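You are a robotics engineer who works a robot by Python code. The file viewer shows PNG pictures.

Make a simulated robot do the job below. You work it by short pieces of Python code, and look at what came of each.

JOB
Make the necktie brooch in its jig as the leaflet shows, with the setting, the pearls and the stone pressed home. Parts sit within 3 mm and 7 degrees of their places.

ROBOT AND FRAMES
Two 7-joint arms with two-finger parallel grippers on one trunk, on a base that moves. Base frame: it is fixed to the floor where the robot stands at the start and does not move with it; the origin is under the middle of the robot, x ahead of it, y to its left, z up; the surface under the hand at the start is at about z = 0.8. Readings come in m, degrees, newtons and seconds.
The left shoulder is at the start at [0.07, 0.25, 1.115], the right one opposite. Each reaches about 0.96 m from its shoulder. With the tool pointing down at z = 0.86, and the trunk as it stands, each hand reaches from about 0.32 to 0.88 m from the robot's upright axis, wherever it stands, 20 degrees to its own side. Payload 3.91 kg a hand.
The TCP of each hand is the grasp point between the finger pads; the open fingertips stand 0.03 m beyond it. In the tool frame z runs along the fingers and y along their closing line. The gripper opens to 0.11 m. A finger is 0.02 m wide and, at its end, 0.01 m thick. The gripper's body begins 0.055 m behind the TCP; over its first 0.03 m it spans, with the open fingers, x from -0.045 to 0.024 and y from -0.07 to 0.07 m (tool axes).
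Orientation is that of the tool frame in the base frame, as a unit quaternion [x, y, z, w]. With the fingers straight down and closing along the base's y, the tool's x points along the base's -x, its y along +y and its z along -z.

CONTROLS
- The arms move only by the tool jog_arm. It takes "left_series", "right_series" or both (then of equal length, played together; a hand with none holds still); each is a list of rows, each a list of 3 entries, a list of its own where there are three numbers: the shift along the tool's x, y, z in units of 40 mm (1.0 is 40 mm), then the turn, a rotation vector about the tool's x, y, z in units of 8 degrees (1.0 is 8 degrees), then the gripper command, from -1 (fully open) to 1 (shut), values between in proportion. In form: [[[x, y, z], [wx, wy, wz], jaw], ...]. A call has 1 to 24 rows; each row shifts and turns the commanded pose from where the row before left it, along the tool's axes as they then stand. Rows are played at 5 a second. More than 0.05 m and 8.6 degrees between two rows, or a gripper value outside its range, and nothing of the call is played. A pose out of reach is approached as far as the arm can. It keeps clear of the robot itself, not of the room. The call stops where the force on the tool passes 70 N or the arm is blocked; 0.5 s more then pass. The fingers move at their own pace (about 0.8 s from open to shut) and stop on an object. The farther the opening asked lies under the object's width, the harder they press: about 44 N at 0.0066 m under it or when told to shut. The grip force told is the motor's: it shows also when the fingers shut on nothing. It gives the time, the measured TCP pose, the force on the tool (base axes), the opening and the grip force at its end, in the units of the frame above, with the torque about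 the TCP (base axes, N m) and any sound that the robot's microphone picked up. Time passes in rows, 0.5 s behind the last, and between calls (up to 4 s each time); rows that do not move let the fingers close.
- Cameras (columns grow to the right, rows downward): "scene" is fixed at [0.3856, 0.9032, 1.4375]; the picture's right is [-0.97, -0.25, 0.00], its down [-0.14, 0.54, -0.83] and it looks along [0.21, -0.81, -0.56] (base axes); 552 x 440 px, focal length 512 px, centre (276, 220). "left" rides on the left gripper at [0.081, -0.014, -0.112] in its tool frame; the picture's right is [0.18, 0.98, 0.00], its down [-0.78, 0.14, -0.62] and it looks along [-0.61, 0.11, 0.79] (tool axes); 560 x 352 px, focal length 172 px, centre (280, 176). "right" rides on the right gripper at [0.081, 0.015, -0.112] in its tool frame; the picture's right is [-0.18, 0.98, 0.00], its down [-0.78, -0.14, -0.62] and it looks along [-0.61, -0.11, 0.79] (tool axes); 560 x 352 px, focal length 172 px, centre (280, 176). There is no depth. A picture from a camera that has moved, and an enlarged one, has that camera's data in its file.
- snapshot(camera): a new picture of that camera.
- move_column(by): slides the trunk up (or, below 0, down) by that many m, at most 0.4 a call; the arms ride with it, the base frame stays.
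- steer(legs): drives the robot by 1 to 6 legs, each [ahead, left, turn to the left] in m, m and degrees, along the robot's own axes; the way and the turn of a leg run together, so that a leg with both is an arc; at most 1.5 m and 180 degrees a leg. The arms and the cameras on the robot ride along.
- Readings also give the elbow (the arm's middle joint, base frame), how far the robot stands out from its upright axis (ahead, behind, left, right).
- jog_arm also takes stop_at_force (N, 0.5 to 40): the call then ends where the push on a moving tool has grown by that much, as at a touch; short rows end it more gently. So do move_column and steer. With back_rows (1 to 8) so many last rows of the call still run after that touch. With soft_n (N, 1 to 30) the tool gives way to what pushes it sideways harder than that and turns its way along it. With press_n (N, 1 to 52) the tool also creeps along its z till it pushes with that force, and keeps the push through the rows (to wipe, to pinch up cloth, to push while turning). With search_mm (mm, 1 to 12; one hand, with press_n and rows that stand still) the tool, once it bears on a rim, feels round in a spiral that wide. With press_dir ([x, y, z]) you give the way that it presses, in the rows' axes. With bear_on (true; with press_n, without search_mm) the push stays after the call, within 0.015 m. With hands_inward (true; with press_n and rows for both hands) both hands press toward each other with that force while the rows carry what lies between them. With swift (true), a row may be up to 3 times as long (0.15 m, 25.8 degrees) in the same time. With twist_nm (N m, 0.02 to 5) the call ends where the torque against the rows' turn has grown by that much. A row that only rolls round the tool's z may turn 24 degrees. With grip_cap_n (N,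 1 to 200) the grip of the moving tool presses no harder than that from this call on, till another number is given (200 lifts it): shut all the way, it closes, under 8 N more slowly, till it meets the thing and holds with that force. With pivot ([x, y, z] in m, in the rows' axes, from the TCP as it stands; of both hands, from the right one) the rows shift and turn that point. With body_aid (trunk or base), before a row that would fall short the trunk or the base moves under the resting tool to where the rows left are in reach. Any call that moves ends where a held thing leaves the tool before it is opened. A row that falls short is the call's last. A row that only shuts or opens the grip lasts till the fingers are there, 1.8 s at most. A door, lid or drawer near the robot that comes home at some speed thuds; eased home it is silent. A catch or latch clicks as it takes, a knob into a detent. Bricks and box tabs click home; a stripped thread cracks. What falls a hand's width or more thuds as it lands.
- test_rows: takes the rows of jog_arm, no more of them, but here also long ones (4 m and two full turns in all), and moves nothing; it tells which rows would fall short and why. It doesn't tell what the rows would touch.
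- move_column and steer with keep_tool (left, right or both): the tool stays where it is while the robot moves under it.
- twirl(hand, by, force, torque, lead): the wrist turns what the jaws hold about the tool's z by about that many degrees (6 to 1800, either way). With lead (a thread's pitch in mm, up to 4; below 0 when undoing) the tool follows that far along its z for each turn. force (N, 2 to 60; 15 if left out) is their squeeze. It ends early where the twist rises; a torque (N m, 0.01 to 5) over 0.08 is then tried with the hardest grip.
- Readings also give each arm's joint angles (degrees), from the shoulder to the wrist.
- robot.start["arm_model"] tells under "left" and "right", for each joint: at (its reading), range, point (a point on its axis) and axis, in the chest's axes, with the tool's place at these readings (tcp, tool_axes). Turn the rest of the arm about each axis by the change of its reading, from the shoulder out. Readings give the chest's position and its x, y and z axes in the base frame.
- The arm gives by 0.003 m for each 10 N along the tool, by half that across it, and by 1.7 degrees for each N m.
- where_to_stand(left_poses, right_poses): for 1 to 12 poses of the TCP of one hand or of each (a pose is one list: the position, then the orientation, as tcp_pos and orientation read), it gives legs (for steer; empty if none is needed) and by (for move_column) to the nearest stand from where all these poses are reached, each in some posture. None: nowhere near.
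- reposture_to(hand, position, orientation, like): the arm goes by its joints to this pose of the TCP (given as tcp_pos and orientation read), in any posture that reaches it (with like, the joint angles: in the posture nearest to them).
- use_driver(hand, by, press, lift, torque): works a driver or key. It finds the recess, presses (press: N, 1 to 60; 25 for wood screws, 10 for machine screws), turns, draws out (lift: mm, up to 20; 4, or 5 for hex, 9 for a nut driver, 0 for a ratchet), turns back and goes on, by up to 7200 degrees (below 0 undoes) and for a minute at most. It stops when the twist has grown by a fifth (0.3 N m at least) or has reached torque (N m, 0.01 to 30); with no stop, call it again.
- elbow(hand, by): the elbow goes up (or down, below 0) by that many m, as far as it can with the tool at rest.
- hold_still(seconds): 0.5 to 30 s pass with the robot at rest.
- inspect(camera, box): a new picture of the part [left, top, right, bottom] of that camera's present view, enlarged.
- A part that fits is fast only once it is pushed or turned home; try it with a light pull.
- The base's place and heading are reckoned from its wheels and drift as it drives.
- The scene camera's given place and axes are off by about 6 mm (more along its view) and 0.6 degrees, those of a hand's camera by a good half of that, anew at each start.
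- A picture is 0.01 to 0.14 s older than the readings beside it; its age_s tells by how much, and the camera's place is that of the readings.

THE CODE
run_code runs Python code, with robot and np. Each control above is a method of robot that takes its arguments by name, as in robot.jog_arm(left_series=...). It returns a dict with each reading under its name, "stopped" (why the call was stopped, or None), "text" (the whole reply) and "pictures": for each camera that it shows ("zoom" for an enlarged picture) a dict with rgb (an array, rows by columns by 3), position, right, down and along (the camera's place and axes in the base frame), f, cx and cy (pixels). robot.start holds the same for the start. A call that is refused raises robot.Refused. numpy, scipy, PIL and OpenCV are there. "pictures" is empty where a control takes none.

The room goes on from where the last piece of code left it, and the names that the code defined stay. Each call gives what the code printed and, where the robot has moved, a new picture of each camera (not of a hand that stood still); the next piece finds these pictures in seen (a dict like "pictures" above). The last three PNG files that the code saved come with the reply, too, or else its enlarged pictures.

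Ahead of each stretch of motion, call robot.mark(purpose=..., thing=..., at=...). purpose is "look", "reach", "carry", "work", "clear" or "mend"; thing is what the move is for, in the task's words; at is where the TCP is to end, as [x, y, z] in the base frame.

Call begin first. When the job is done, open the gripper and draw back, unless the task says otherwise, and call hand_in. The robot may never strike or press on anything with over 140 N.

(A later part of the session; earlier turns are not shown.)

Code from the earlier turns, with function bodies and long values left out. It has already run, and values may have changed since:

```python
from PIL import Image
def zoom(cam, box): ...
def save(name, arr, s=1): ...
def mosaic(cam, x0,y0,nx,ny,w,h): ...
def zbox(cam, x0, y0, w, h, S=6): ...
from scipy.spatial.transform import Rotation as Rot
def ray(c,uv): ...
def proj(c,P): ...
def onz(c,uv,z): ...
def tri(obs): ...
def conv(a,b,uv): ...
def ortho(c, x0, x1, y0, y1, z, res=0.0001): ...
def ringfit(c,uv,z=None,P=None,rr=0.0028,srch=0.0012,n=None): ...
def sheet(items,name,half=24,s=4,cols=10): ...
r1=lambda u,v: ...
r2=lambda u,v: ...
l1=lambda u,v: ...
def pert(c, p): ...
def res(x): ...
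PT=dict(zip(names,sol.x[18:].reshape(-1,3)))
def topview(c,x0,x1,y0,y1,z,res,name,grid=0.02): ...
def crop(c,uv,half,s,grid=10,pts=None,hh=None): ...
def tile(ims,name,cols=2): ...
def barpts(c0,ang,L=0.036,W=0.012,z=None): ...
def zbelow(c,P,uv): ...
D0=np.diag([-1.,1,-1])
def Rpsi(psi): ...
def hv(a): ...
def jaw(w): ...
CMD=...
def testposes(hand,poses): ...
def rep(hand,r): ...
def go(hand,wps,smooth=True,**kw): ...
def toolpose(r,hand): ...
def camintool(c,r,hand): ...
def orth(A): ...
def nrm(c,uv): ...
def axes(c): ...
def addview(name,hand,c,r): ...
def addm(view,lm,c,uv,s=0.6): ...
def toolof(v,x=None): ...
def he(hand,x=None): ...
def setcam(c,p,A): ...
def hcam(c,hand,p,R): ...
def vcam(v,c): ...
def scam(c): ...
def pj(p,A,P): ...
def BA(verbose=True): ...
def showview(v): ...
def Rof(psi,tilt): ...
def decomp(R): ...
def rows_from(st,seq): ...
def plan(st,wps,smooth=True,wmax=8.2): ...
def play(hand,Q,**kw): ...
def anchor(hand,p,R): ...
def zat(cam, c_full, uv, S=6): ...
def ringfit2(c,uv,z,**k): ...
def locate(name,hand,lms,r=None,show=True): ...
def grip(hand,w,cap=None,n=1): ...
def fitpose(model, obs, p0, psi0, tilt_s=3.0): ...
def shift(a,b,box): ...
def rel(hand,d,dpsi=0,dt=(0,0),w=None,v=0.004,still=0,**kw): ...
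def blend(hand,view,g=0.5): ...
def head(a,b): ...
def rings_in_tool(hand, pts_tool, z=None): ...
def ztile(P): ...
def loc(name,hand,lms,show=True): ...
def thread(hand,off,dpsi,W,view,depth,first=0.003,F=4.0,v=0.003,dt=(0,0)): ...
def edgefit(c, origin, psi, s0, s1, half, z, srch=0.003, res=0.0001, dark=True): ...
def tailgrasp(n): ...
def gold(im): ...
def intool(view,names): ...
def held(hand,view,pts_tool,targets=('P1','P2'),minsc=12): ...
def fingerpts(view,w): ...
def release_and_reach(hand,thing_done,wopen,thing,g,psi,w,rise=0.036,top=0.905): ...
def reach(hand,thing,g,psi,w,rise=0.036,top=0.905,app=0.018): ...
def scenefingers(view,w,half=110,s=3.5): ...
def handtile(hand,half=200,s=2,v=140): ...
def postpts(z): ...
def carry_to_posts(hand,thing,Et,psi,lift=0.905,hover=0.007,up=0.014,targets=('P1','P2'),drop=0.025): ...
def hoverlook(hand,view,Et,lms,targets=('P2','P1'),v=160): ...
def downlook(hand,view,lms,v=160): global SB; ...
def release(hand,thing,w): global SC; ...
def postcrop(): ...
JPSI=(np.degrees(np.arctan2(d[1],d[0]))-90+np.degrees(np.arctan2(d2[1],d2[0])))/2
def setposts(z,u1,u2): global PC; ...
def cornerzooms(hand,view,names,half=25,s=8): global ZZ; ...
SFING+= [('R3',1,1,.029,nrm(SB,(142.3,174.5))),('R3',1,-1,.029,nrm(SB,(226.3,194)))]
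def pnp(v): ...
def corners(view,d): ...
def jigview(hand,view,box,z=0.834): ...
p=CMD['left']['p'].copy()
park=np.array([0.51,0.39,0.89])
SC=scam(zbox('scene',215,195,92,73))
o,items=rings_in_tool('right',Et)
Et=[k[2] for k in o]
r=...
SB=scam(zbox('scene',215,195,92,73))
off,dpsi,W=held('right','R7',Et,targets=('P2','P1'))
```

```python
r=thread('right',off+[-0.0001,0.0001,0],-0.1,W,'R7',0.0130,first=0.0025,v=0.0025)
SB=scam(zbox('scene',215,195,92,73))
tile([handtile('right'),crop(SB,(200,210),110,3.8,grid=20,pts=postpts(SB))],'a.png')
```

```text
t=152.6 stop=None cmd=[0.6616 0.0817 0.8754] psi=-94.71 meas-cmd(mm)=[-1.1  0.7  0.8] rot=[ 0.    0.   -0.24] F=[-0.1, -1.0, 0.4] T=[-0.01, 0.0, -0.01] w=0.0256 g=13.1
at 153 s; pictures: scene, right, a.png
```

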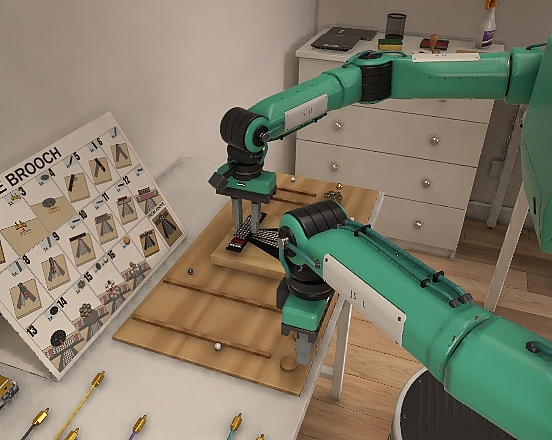

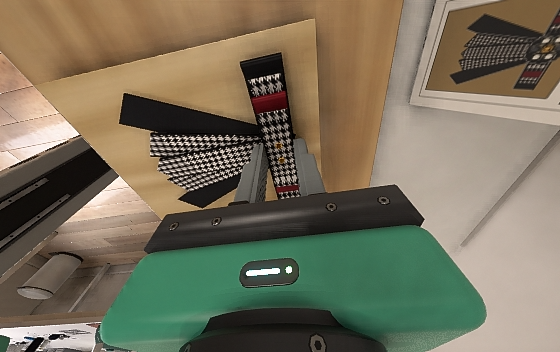

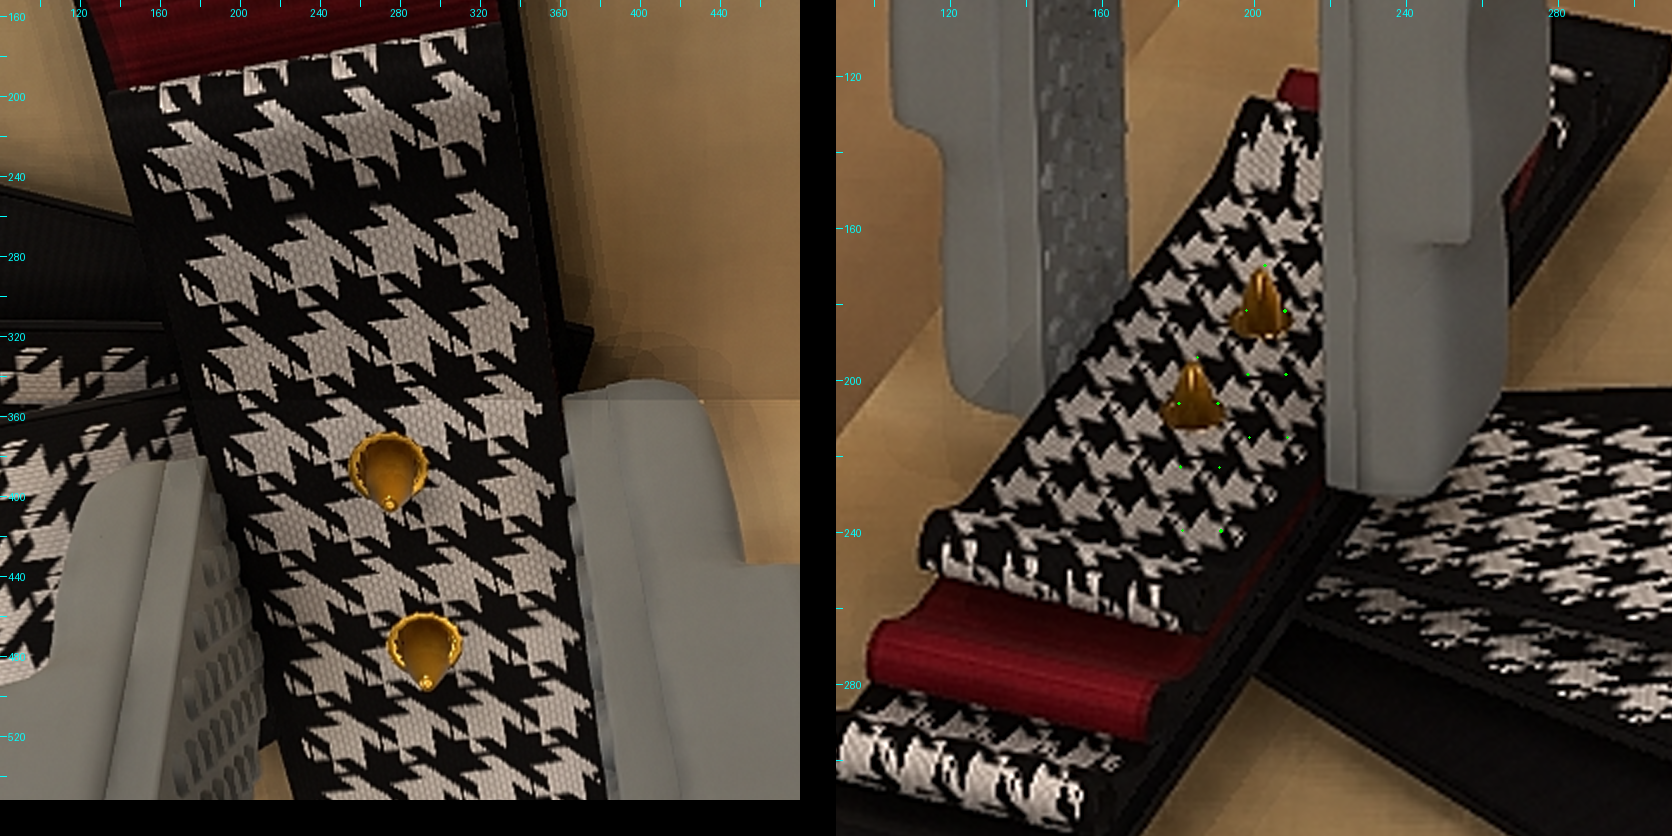

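```python
CMD['right']['p']+=np.array([-0.0002,0.0,0.0004])
g=(PT['ro1']+PT['ro2'])/2+np.array([0,0,0.03-0.0032])
release('right','short houndstooth bow',0.036)
r=reach('right','rosette',g,-94.9,0.064,rise=0.026,top=0.9)
c0=loc('R8','right',['ro1','ro2'],False)
print(intool('R8',['ro1','ro2']))
SC=scam(zbox('scene',215,195,92,73))
zz=vcam('R8',zbox('right',233,85,93,117))
tile([crop(SC,(200,200),60,6,grid=10,pts=postpts(SC)),topview(zz,0.48,0.565,-0.09,-0.01,0.818,0.00011,None,0.01),scenefingers('R8',r['right_gripper_width'],130,2.8)],'a.png',3)
```

```text
t=153.2 stop=None cmd=[0.6614 0.0817 0.8758] psi=-94.71 meas-cmd(mm)=[0.7 1.2 1.2] rot=[-0.08 -0.08  0.25] F=[0.4, -1.3, 0.0] T=[0.01, -0.01, 0.0] w=0.036 g=0.1
{'left_mean force': [0.02, -0.18, -0.52], 'right_mean force': [0.1, 0.39, 0.07]}
t=156.1 stop=None cmd=[ 0.522  -0.0507  0.8451] psi=-94.90 meas-cmd(mm)=[2.3 1.4 0.9] rot=[ 0.08  0.08 -0.04] F=[0.6, 0.3, -0.5] T=[0.01, -0.01, -0.02] w=0.0637 g=0.1
R8 true [ 0.524  -0.0493  0.8455] -cam [0.6 0.2 0.6] [ 0.   -0.   -0.01] -tcp [-0.3 -0.  -0.5] -cmd [2.  1.3 0.4] [0.09 0.11 0.04]
   res [-0.  -0.2  0.1  0.1]
[array([-0.0096, -0.0018,  0.0272]), array([ 0.0065, -0.0018,  0.0272])]
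at 156 s; pictures: scene, right
```

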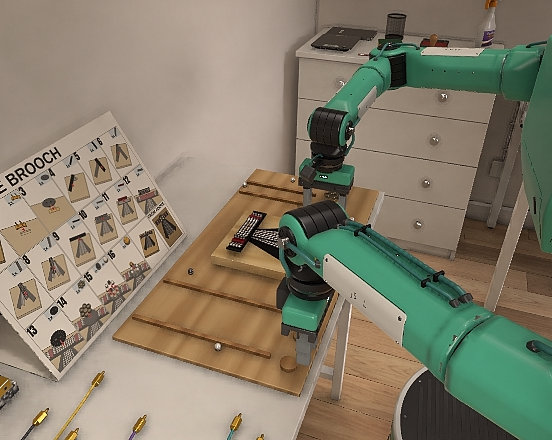

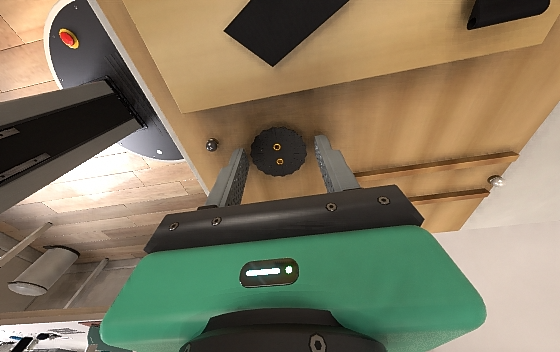

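```python
tile([crop(SC,(200,200),60,6,grid=10,pts=postpts(SC)),topview(zz,0.48,0.565,-0.09,-0.01,0.818,0.00011,None,0.01)],'a.png',2)
c0=robot.snapshot(camera='right')['pictures']['right']
ims=[]
for n in('dp2','wp2'):
    z=vcam('R8',zat('right',c0,proj(vcam('R8',c0),PT[n]))); ims.append(crop(z,proj(z,PT[n]),70,5,pts=[proj(z,PT[n])]))
tile(ims,'b.png')
```

```text
at 156 s; pictures: a.png, b.png
```

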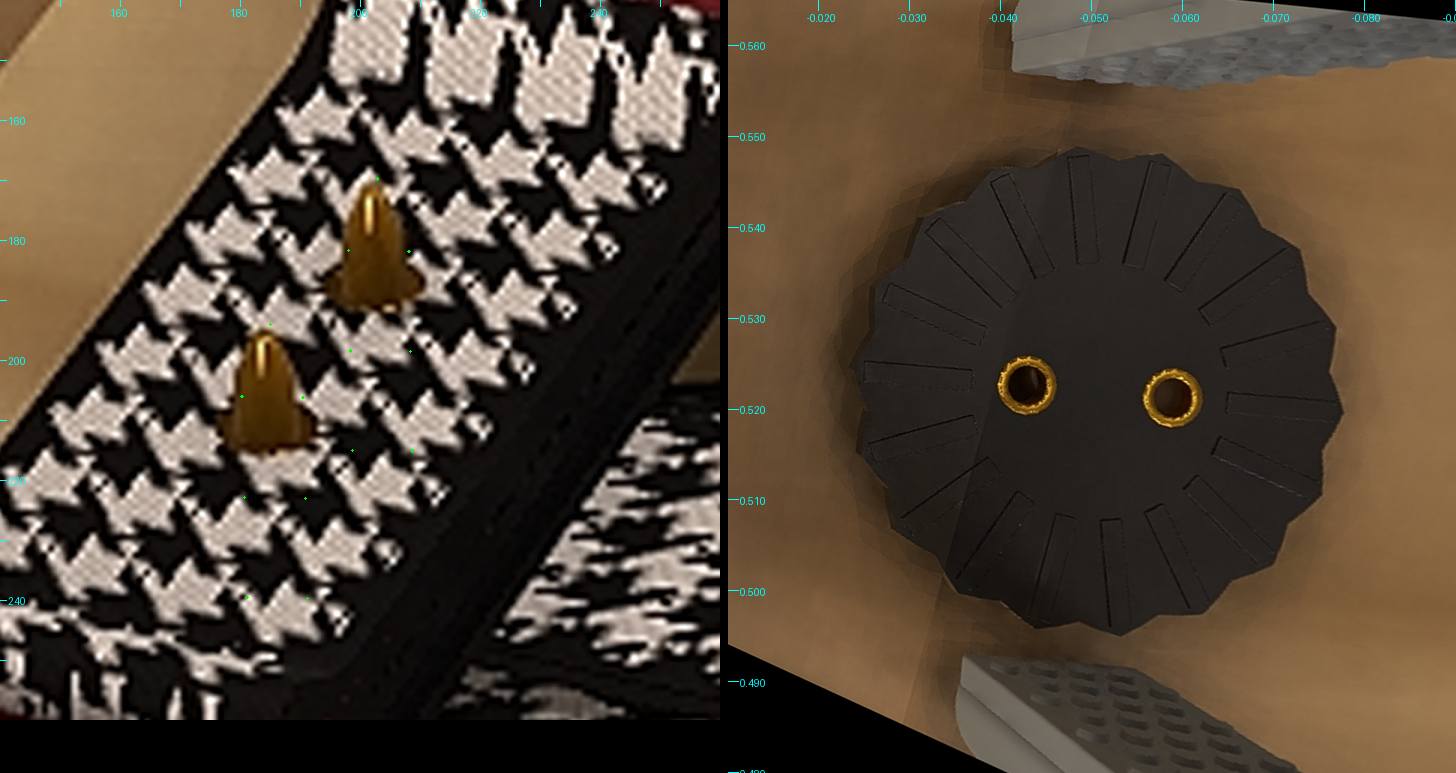

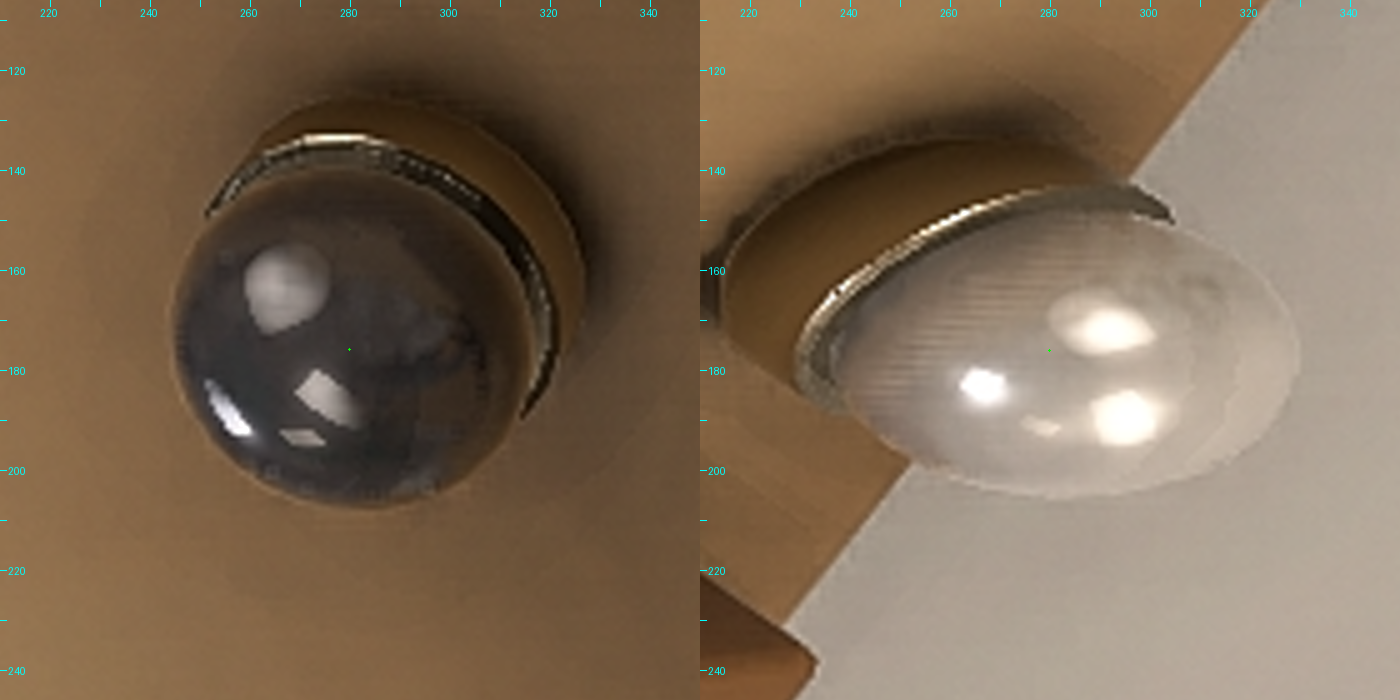

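```python
setposts(SC,(184.1,195.5),(202.1,171.0))
Et=[np.r_[e[0],0,e[2]] for e in intool('R8',['ro1','ro2'])]
blend('right','R8',0.5)
st=CMD['right']; r=play('right',np.array([np.r_[st['p']+[-0.001,-0.0005,-0.0003],st['psi'],0.0,st['tilt']]]),grip_cap_n=16)
o,items=rings_in_tool('right',Et); Et=[k[2] for k in o]; print(Et,[k[3] for k in o])
if abs(r['right_gripper_width']-0.053)<0.004:
    r=carry_to_posts('right','rosette',Et,JPSI-90,drop=0.011)
    off,dpsi,W=hoverlook('right','R9',Et,[],v=140)
    cornerzooms('right','R9',['jFL','jNL','jNR'])
```

```text
posts from slot [-0.44  0.68 24.7 ] hdg 85.30890736432335
t=157.2 stop=None cmd=[ 0.522  -0.0505  0.845 ] psi=-94.88 meas-cmd(mm)=[-0.3 -0.1 -0.3] rot=[-0.08 -0.08 -0.06] F=[-0.1, -1.1, 0.5] T=[-0.02, -0.04, 0.0] w=0.0528 g=11.6
[array([-0.0094, -0.0001,  0.0272]), array([0.0069, 0.    , 0.0272])] [np.float32(37.5439), np.float32(37.527603)]
t=160.2 stop=None cmd=[0.6613 0.083  0.8893] psi=-94.81 meas-cmd(mm)=[-1.2  2.4 -0.3] rot=[-0.17 -0.16  0.02] F=[-0.1, 0.0, 0.2] T=[-0.01, -0.02, 0.01] w=0.0528 g=12.9
R9 true [0.6598 0.0849 0.8888] -cam [0.5 0.9 0.4] [-0.01  0.   -0.01] -tcp [-0.3 -0.5 -0.2] -cmd [-1.5  1.9 -0.5] [-0.05 -0.2   0.09]
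   res []
  tri tool [-8.65 -0.1  25.86] e 1.0 sc 37 31 True
  tri tool [ 7.38 -0.03 25.95] e 1.1 sc 38 31 True
  P2 [-1.42  2.44  7.87]
  P1 [-1.31  2.46  7.77]
offset mm [-1.37  2.45  7.82] dpsi -0.38 len 16.03 tool yaw -94.72
at 160 s; pictures: scene, right, sheet2.png, a.png, corners.png
```

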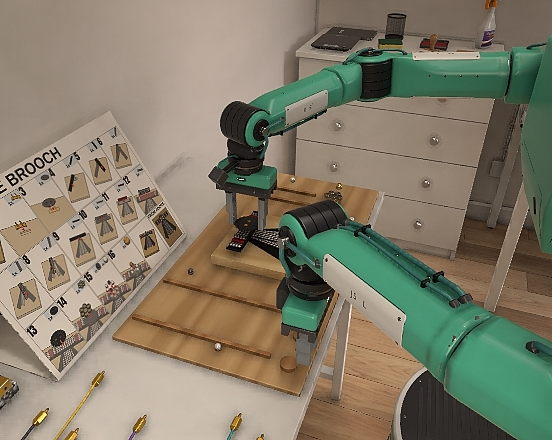

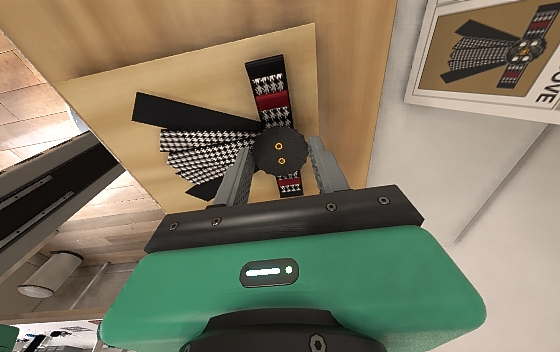

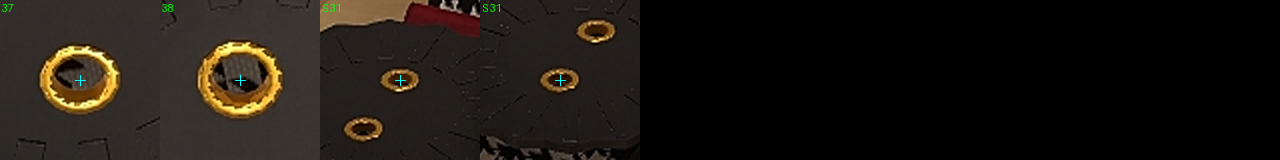

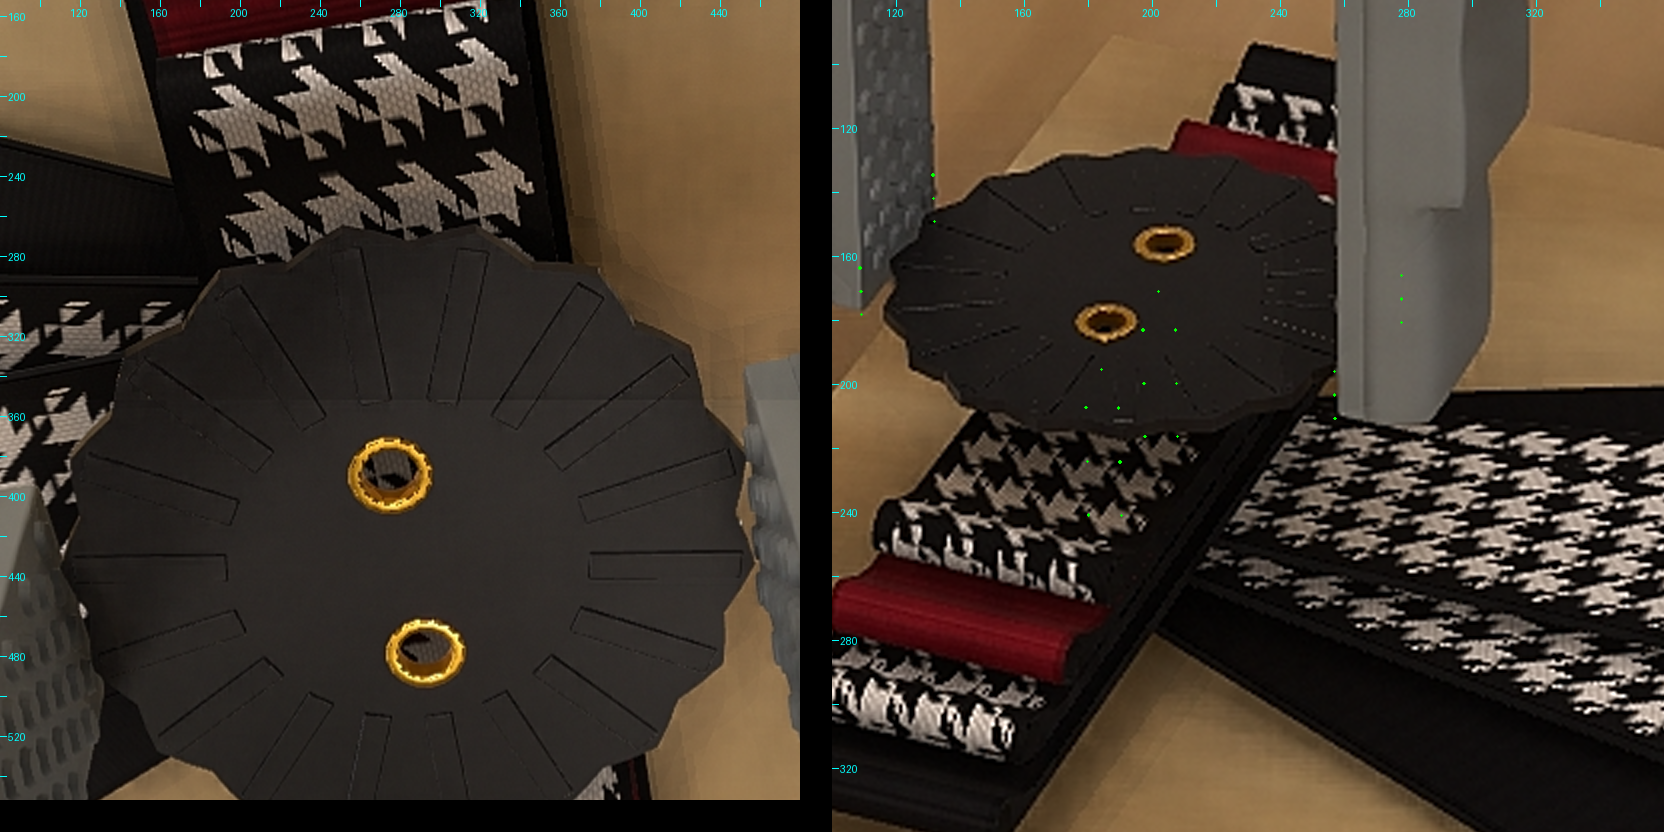

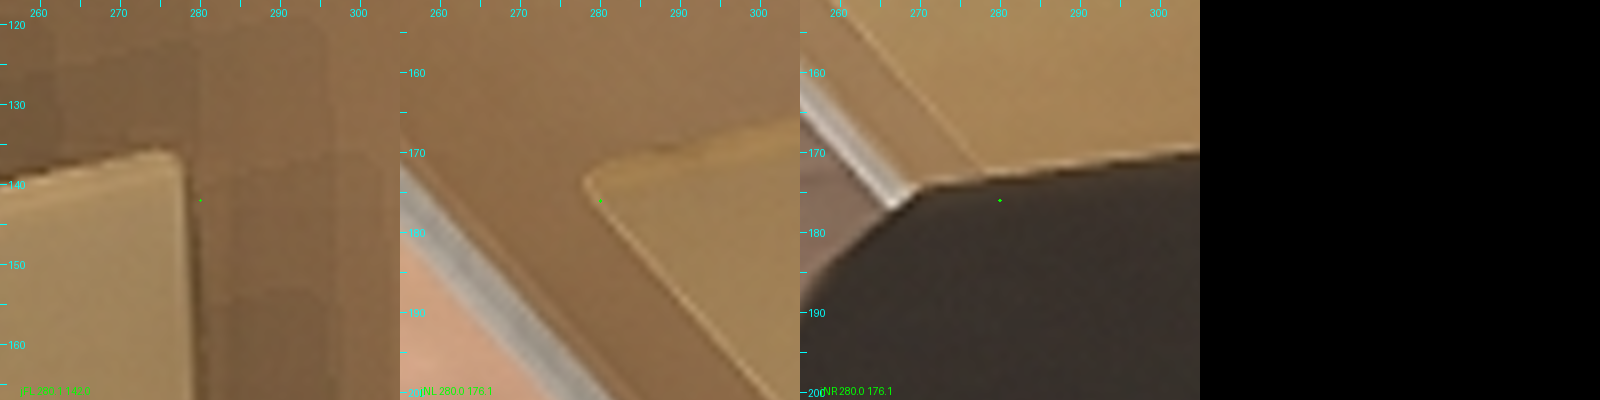

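```python
SB=scam(zbox('scene',215,195,92,73))
SFING+=[('R9',1,-1,.0528,nrm(SB,(258.3,208.7))),('R9',1,1,.0528,nrm(SB,(110,176.7)))]
corners('R9',{'jFL':(277.7,136.7),'jNL':(277.5,174)})
off,dpsi,W=held('right','R9',Et,targets=('P2','P1'))
```

```text
R9 true [0.6598 0.0844 0.889 ] -cam [0.5 0.3 0.6] [-0.02 -0.02 -0.06] -tcp [-0.3 -1.   0. ] -cmd [-1.5  1.3 -0.2] [-0.06 -0.23  0.04]
   res [ 0.3 -0.   0.2 -0.5 -1.1  0.8 -0.5  0.1]
  tri tool [-8.84 -0.01 26.44] e 0.1 sc 37 31 True
  tri tool [ 7.15  0.03 26.63] e 0.2 sc 38 31 True
  P2 [-1.31  1.72  7.54]
  P1 [-1.22  1.7   7.34]
offset mm [-1.26  1.71  7.44] dpsi -0.3 len 15.99 tool yaw -94.77
at 160 s; pictures: sheet2.png
```

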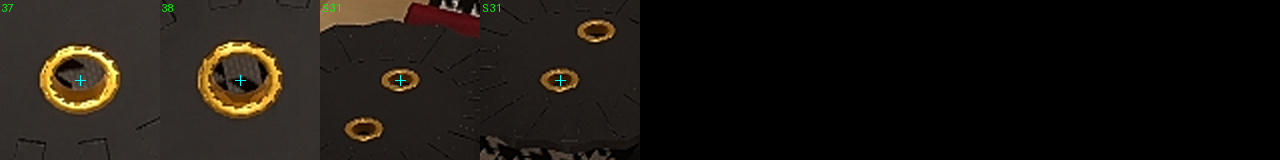

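```python
r=thread('right',np.array([-0.0012,0.0015,0]),-0.1,W,'R9',0.0120,first=0.002,v=0.002,F=3.5)
SB=scam(zbox('scene',215,195,92,73))
tile([handtile('right'),crop(SB,(200,210),110,3.8,grid=20,pts=postpts(SB))],'a.png')
```

```text
t=161.9 stop=None cmd=[0.6625 0.0815 0.8773] psi=-94.71 meas-cmd(mm)=[-1.4  0.8  0.7] rot=[-0.09 -0.24 -0.08] F=[-0.1, 0.5, -0.3] T=[-0.02, 0.01, -0.01] w=0.0528 g=13.3
at 162 s; pictures: scene, right, a.png
```

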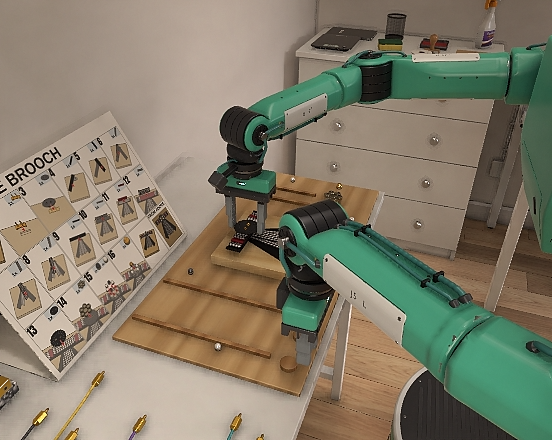

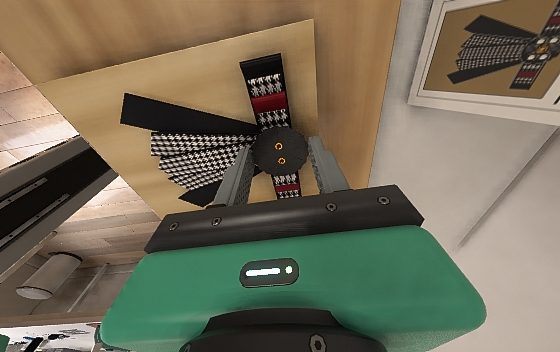

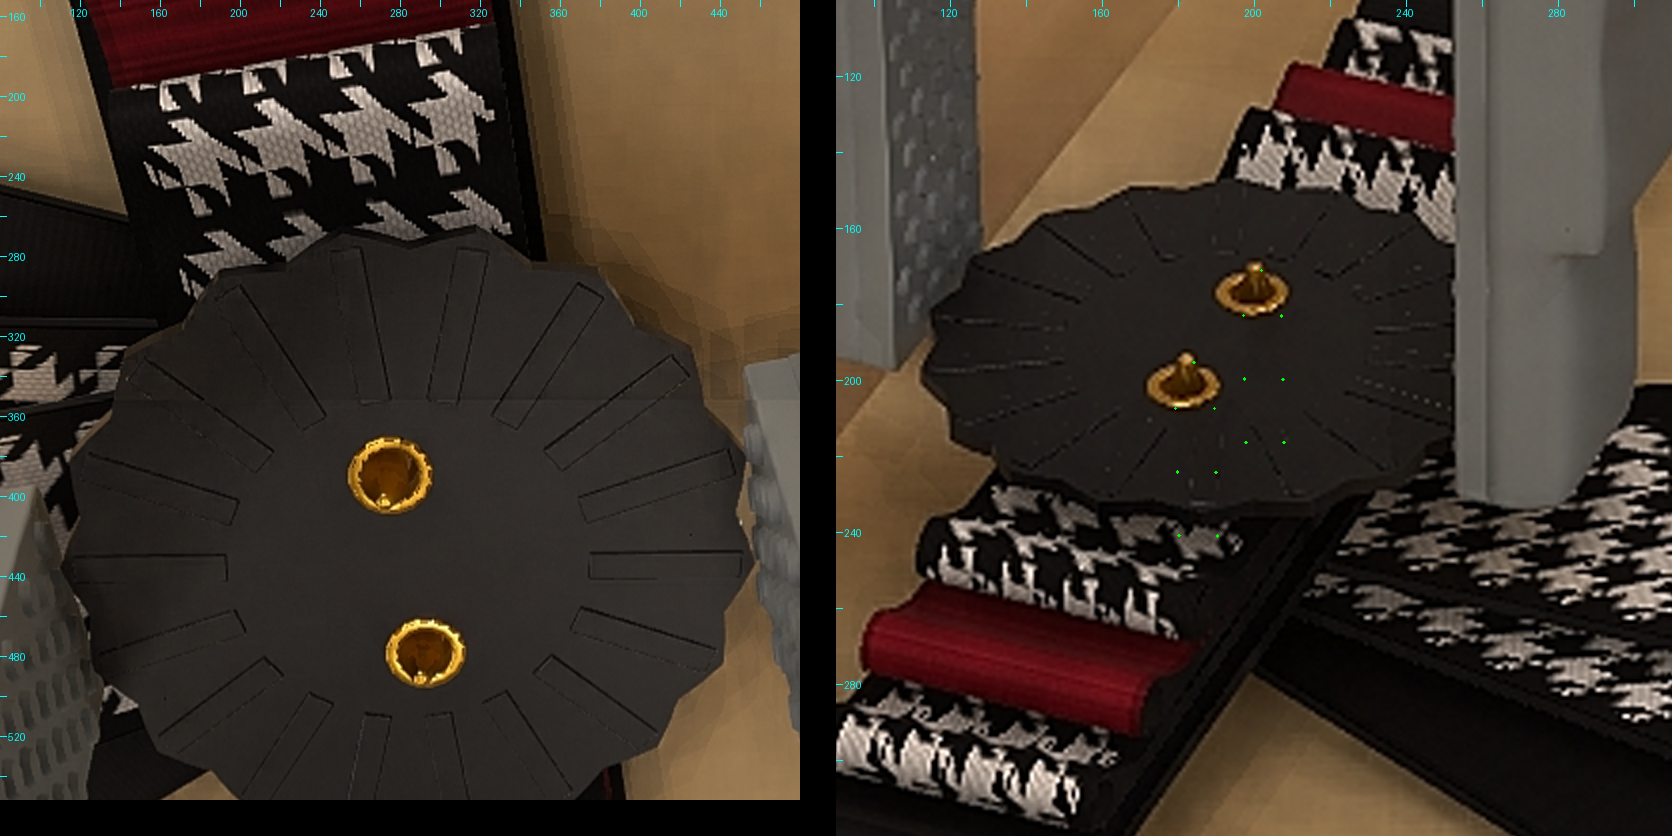

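```python
CMD['right']['p']+=np.array([-0.0005,0.0006,0.0]); CMD['right']['tilt']=CMD['right']['tilt']+[-0.03,-0.12]
sc_=np.mean([PT[k] for k in('c0','cN','cNL','cFL','cF','cFR','cNR')],0); print(sc_)
g=np.array([sc_[0],sc_[1],0.8225+0.03+0.006])
release('right','rosette',0.063)
r=reach('right','setting',g,-65,0.054,rise=0.022,top=0.898,app=0.012)
c0=loc('R10','right',[],False)
SC=scam(zbox('scene',215,195,92,73))
RS=zbox('right',233,80,93,117)
cornerzooms('right','R10',['jNR','jFR','wp4','dp2','wp3','stone'],half=50,s=4)
tile([crop(SC,(195,190),45,8,grid=5,pts=postpts(SC)),topview(vcam('R10',RS),0.485,0.55,-0.177,-0.112,0.8225,0.00009,None,0.01)],'a.png',2)
```

```text
[ 0.5185 -0.1455  0.8222]
t=162.8 stop=None cmd=[0.662  0.0821 0.8773] psi=-94.71 meas-cmd(mm)=[-1.1  0.4  0.5] rot=[-0.17 -0.16 -0.08] F=[-0.1, 0.1, 0.3] T=[-0.02, -0.01, 0.0] w=0.0632 g=0.0
{'left_mean force': [0.14, 0.02, -0.21], 'right_mean force': [-0.02, 0.08, -0.19]}
t=166.1 stop=None cmd=[ 0.5185 -0.1455  0.8585] psi=-65.00 meas-cmd(mm)=[-2.1 -1.7  0.4] rot=[-0.1   0.06  0.16] F=[-0.4, -0.3, 0.5] T=[0.01, 0.0, 0.02] w=0.0543 g=0.1
R10 true [ 0.5167 -0.1471  0.8591] -cam [-0.5 -0.1 -0.4] [-0.01  0.01  0.  ] -tcp [0.3 0.1 0.2] -cmd [-1.8 -1.6  0.6] [-0.01 -0.03  0.12]
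   res []
jNR out
jFR out
dp2 out
at 166 s; pictures: scene, right, corners.png, a.png
```

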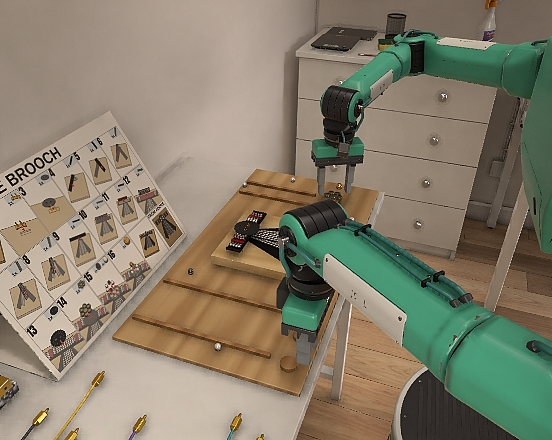

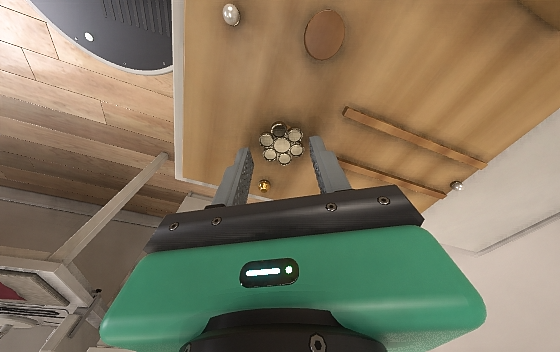

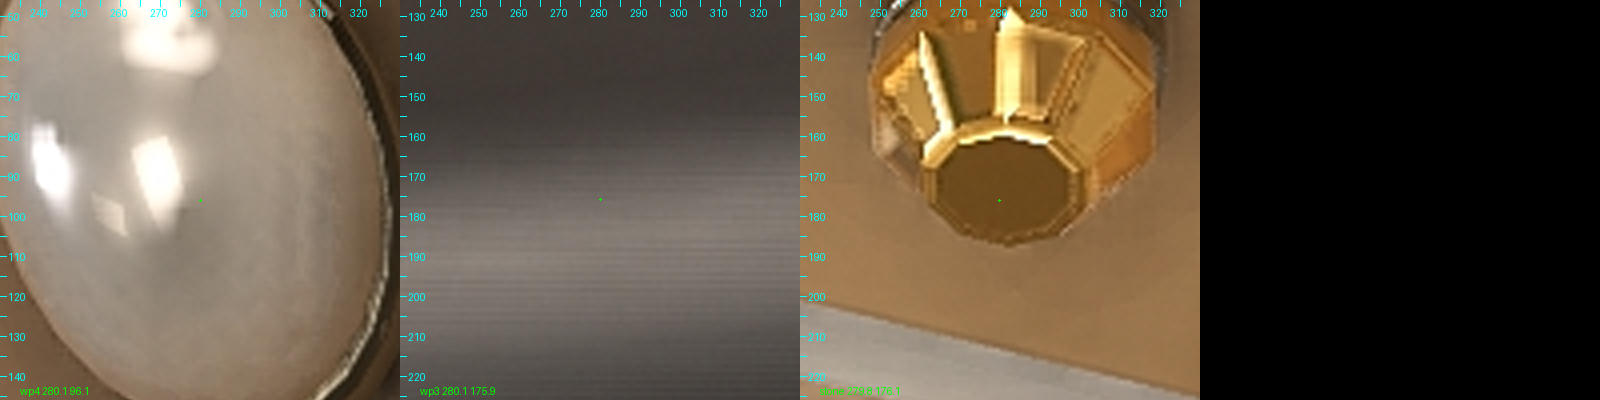

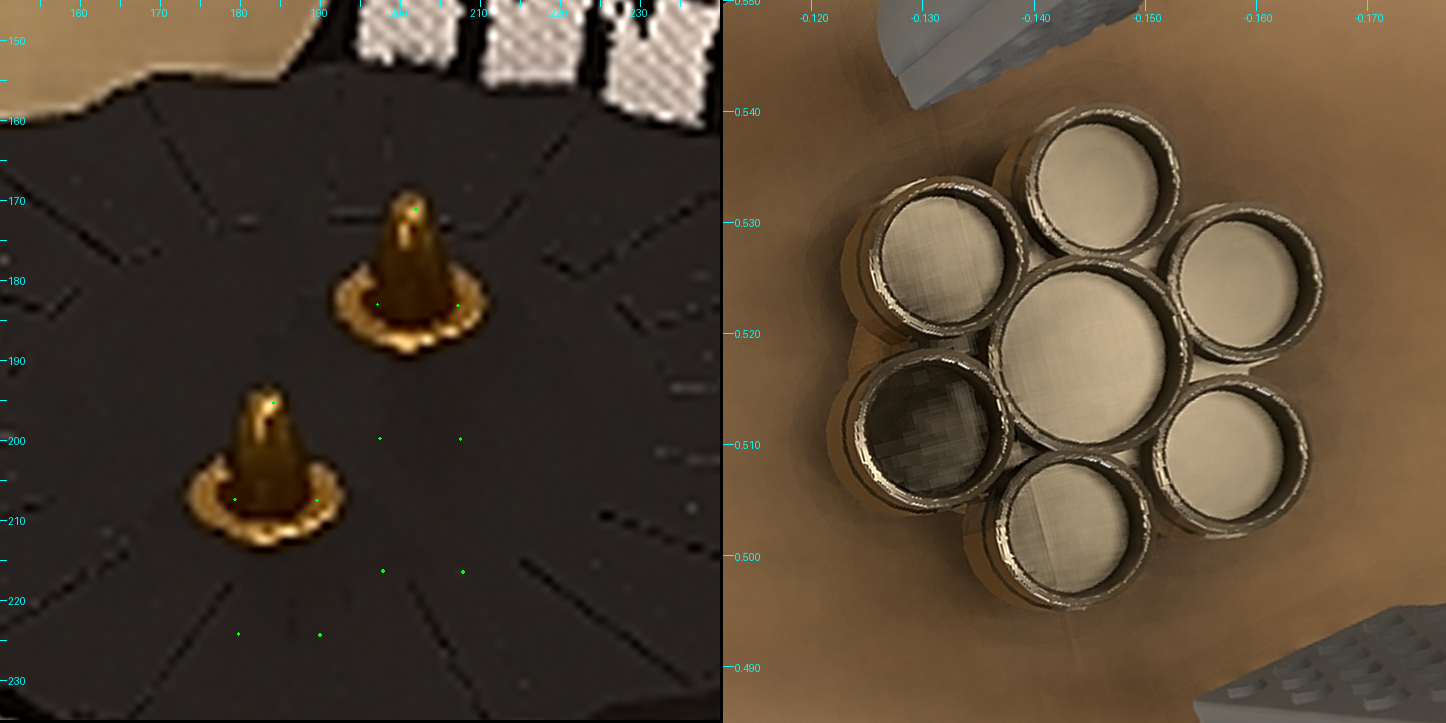

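```python
setposts(SC,(183.2,194.0),(201,169.7))
SETM={'c0':(0,0,0)}
for k,a in zip(('cF','cFL','cNL','cN','cNR','cFR'),range(0,360,60)): SETM[k]=tuple(0.0156*hv(a))
def setoverlay(z,c,ang,tilt=(0,0),n=24):
    R=Rot.from_rotvec(np.radians([tilt[0],tilt[1],0])).as_matrix()@Rot.from_euler('z',ang,degrees=True).as_matrix()
    return [proj(z,c+R@(np.array(m)+(0.0089 if k=='c0' else 0.00705)*hv(a))) for k,m in SETM.items() for a in np.arange(0,360,360/n)]
r=rel('right',[0.0013,0.0021,-0.0108],dpsi=-0.1,v=0.004)
c0=loc('R11','right',[],False)
RS=vcam('R11',zbox('right',233,90,93,117)); p,R=toolof('R11')
tile([crop(RS,(285,370),170,2.4,grid=20,pts=setoverlay(RS,np.array([0.518,-0.1449,0.8222]),-5)),scenefingers('R11',r['right_gripper_width'],110,3.7)],'a.png',2)
```

```text
posts from slot [ 0.15 -0.04 24.7 ] hdg 85.39764575297677
t=167.1 stop=None cmd=[ 0.5198 -0.1434  0.8477] psi=-65.10 meas-cmd(mm)=[-1.8 -1.6  0.4] rot=[-0.1   0.06  0.1 ] F=[-0.1, 0.2, 0.4] T=[-0.02, -0.03, 0.01] w=0.0543 g=0.1
R11 true [ 0.5178 -0.1452  0.8481] -cam [ 0.3  0.3 -0.1] [-0.01 -0.   -0.  ] -tcp [-0.2 -0.2  0. ] -cmd [-2.  -1.8  0.4] [0.05 0.08 0.15]
   res []
at 167 s; pictures: scene, right, a.png
```

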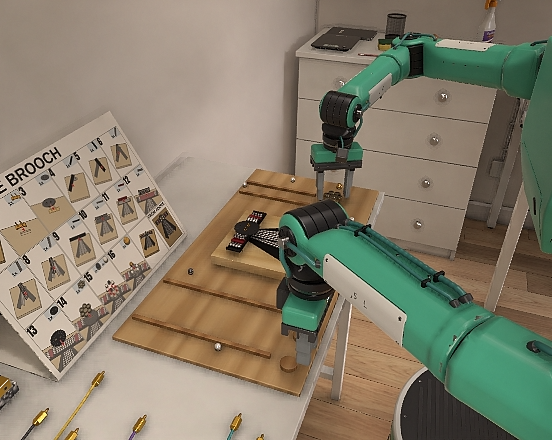

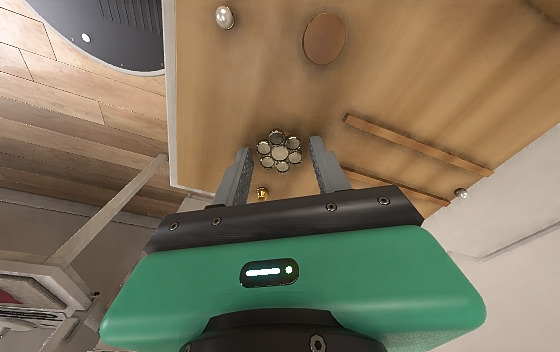

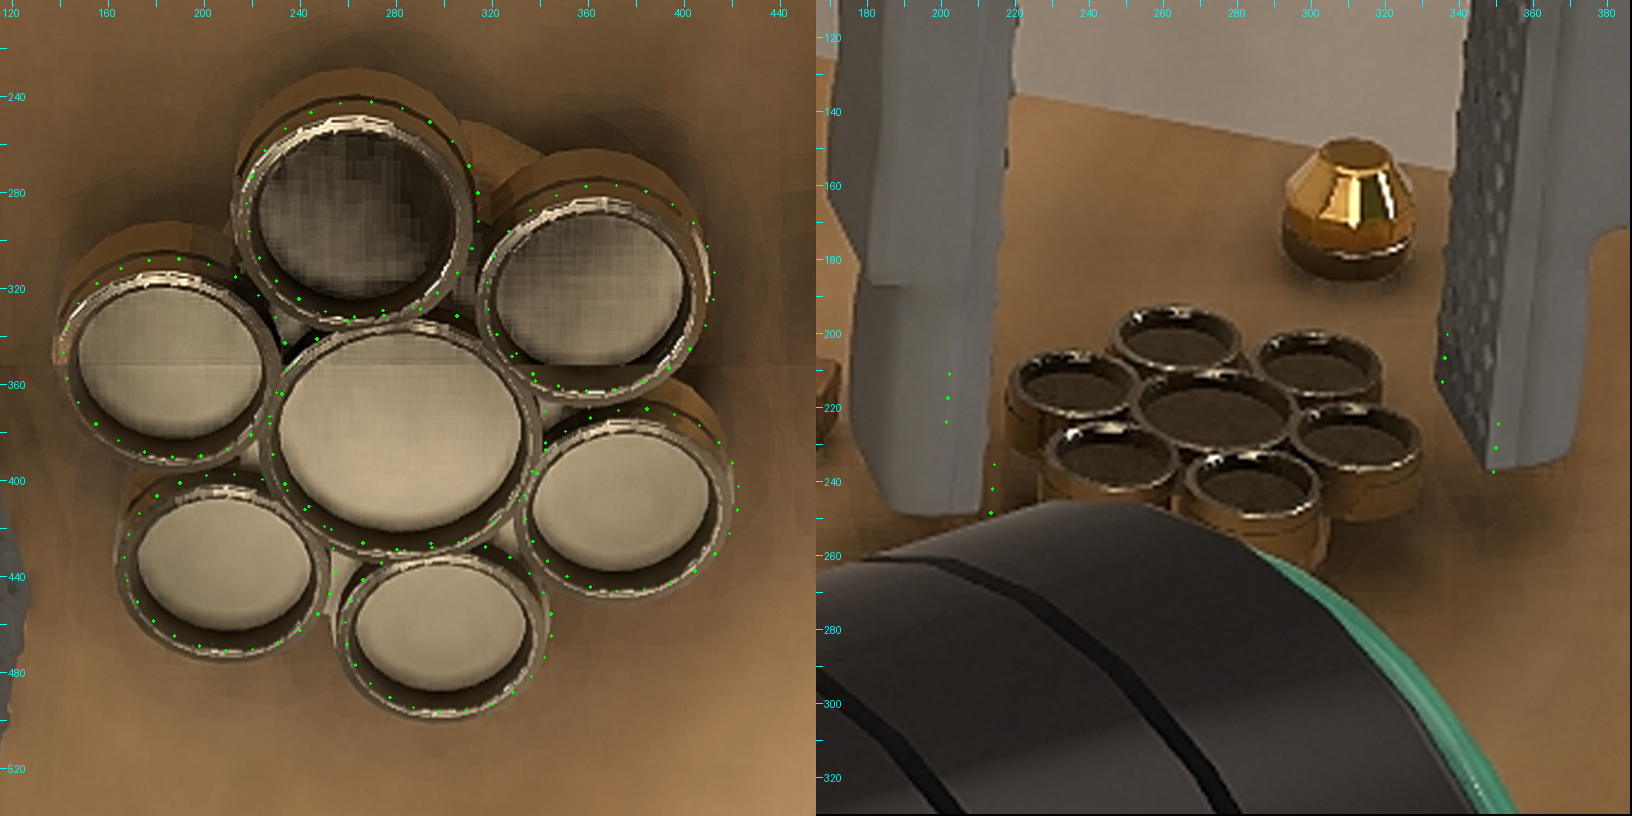

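```python
r=grip('right',0.0,36)
def toolcam(hand,z): return hcam(z,hand,np.zeros(3),D0)
RT=toolcam('right',zbox('right',233,90,93,117))
im0=crop(RT,(285,370),170,2.6,grid=20,pts=setoverlay(RT,np.array([0.0006,0,-0.0259]),0))
blend('right','R11',0.6)
if abs(r['right_gripper_width']-0.0415)<0.003:
    Et=[np.array([-0.0006,0,0.0259])]*2
    r=carry_to_posts('right','setting',Et,JPSI-60,hover=0.0100,drop=0.009)
    c0=loc('R12','right',[],False)
    cornerzooms('right','R12',['jFL','jNL','jNR','jFR'])
    RT=toolcam('right',zbox('right',233,90,93,117)); SB=scam(zbox('scene',215,195,92,73)); p,R=toolof('R12')
    tile([crop(RT,(285,370),170,2.6,grid=20,pts=setoverlay(RT,np.array([0.0006,0,-0.0259]),0)),crop(SB,(195,170),100,4.4,pts=setoverlay(SB,p+R@Et[0],JPSI)+[proj(SB,P) for P in fingerpts('R12',r['right_gripper_width'])])],'a.png',2)
```

```text
t=167.9 stop=None cmd=[ 0.5198 -0.1434  0.8477] psi=-65.10 meas-cmd(mm)=[-2.5  0.1  1.5] rot=[-0.25  0.03  0.26] F=[0.2, -0.3, 0.8] T=[0.04, -0.01, 0.02] w=0.0416 g=33.8
{'left_mean force': [-0.64, -0.2, 0.13], 'right_mean force': [-0.4, 0.46, 0.02]}
t=171.2 stop=None cmd=[0.6615 0.0816 0.8909] psi=-64.81 meas-cmd(mm)=[-0.1  0.9 -0.1] rot=[-0.25  0.03 -0.03] F=[0.4, 0.3, -1.1] T=[0.01, -0.01, 0.01] w=0.0416 g=33.2
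R12 true [0.6615 0.0825 0.8908] -cam [-0.2  0.  -0. ] [-0.   -0.01  0.01] -tcp [ 0.1 -0.   0. ] -cmd [ 0.   0.9 -0.1] [-0.21  0.19 -0.17]
   res []
jNL out
at 171 s; pictures: scene, right, corners.png, a.png
```

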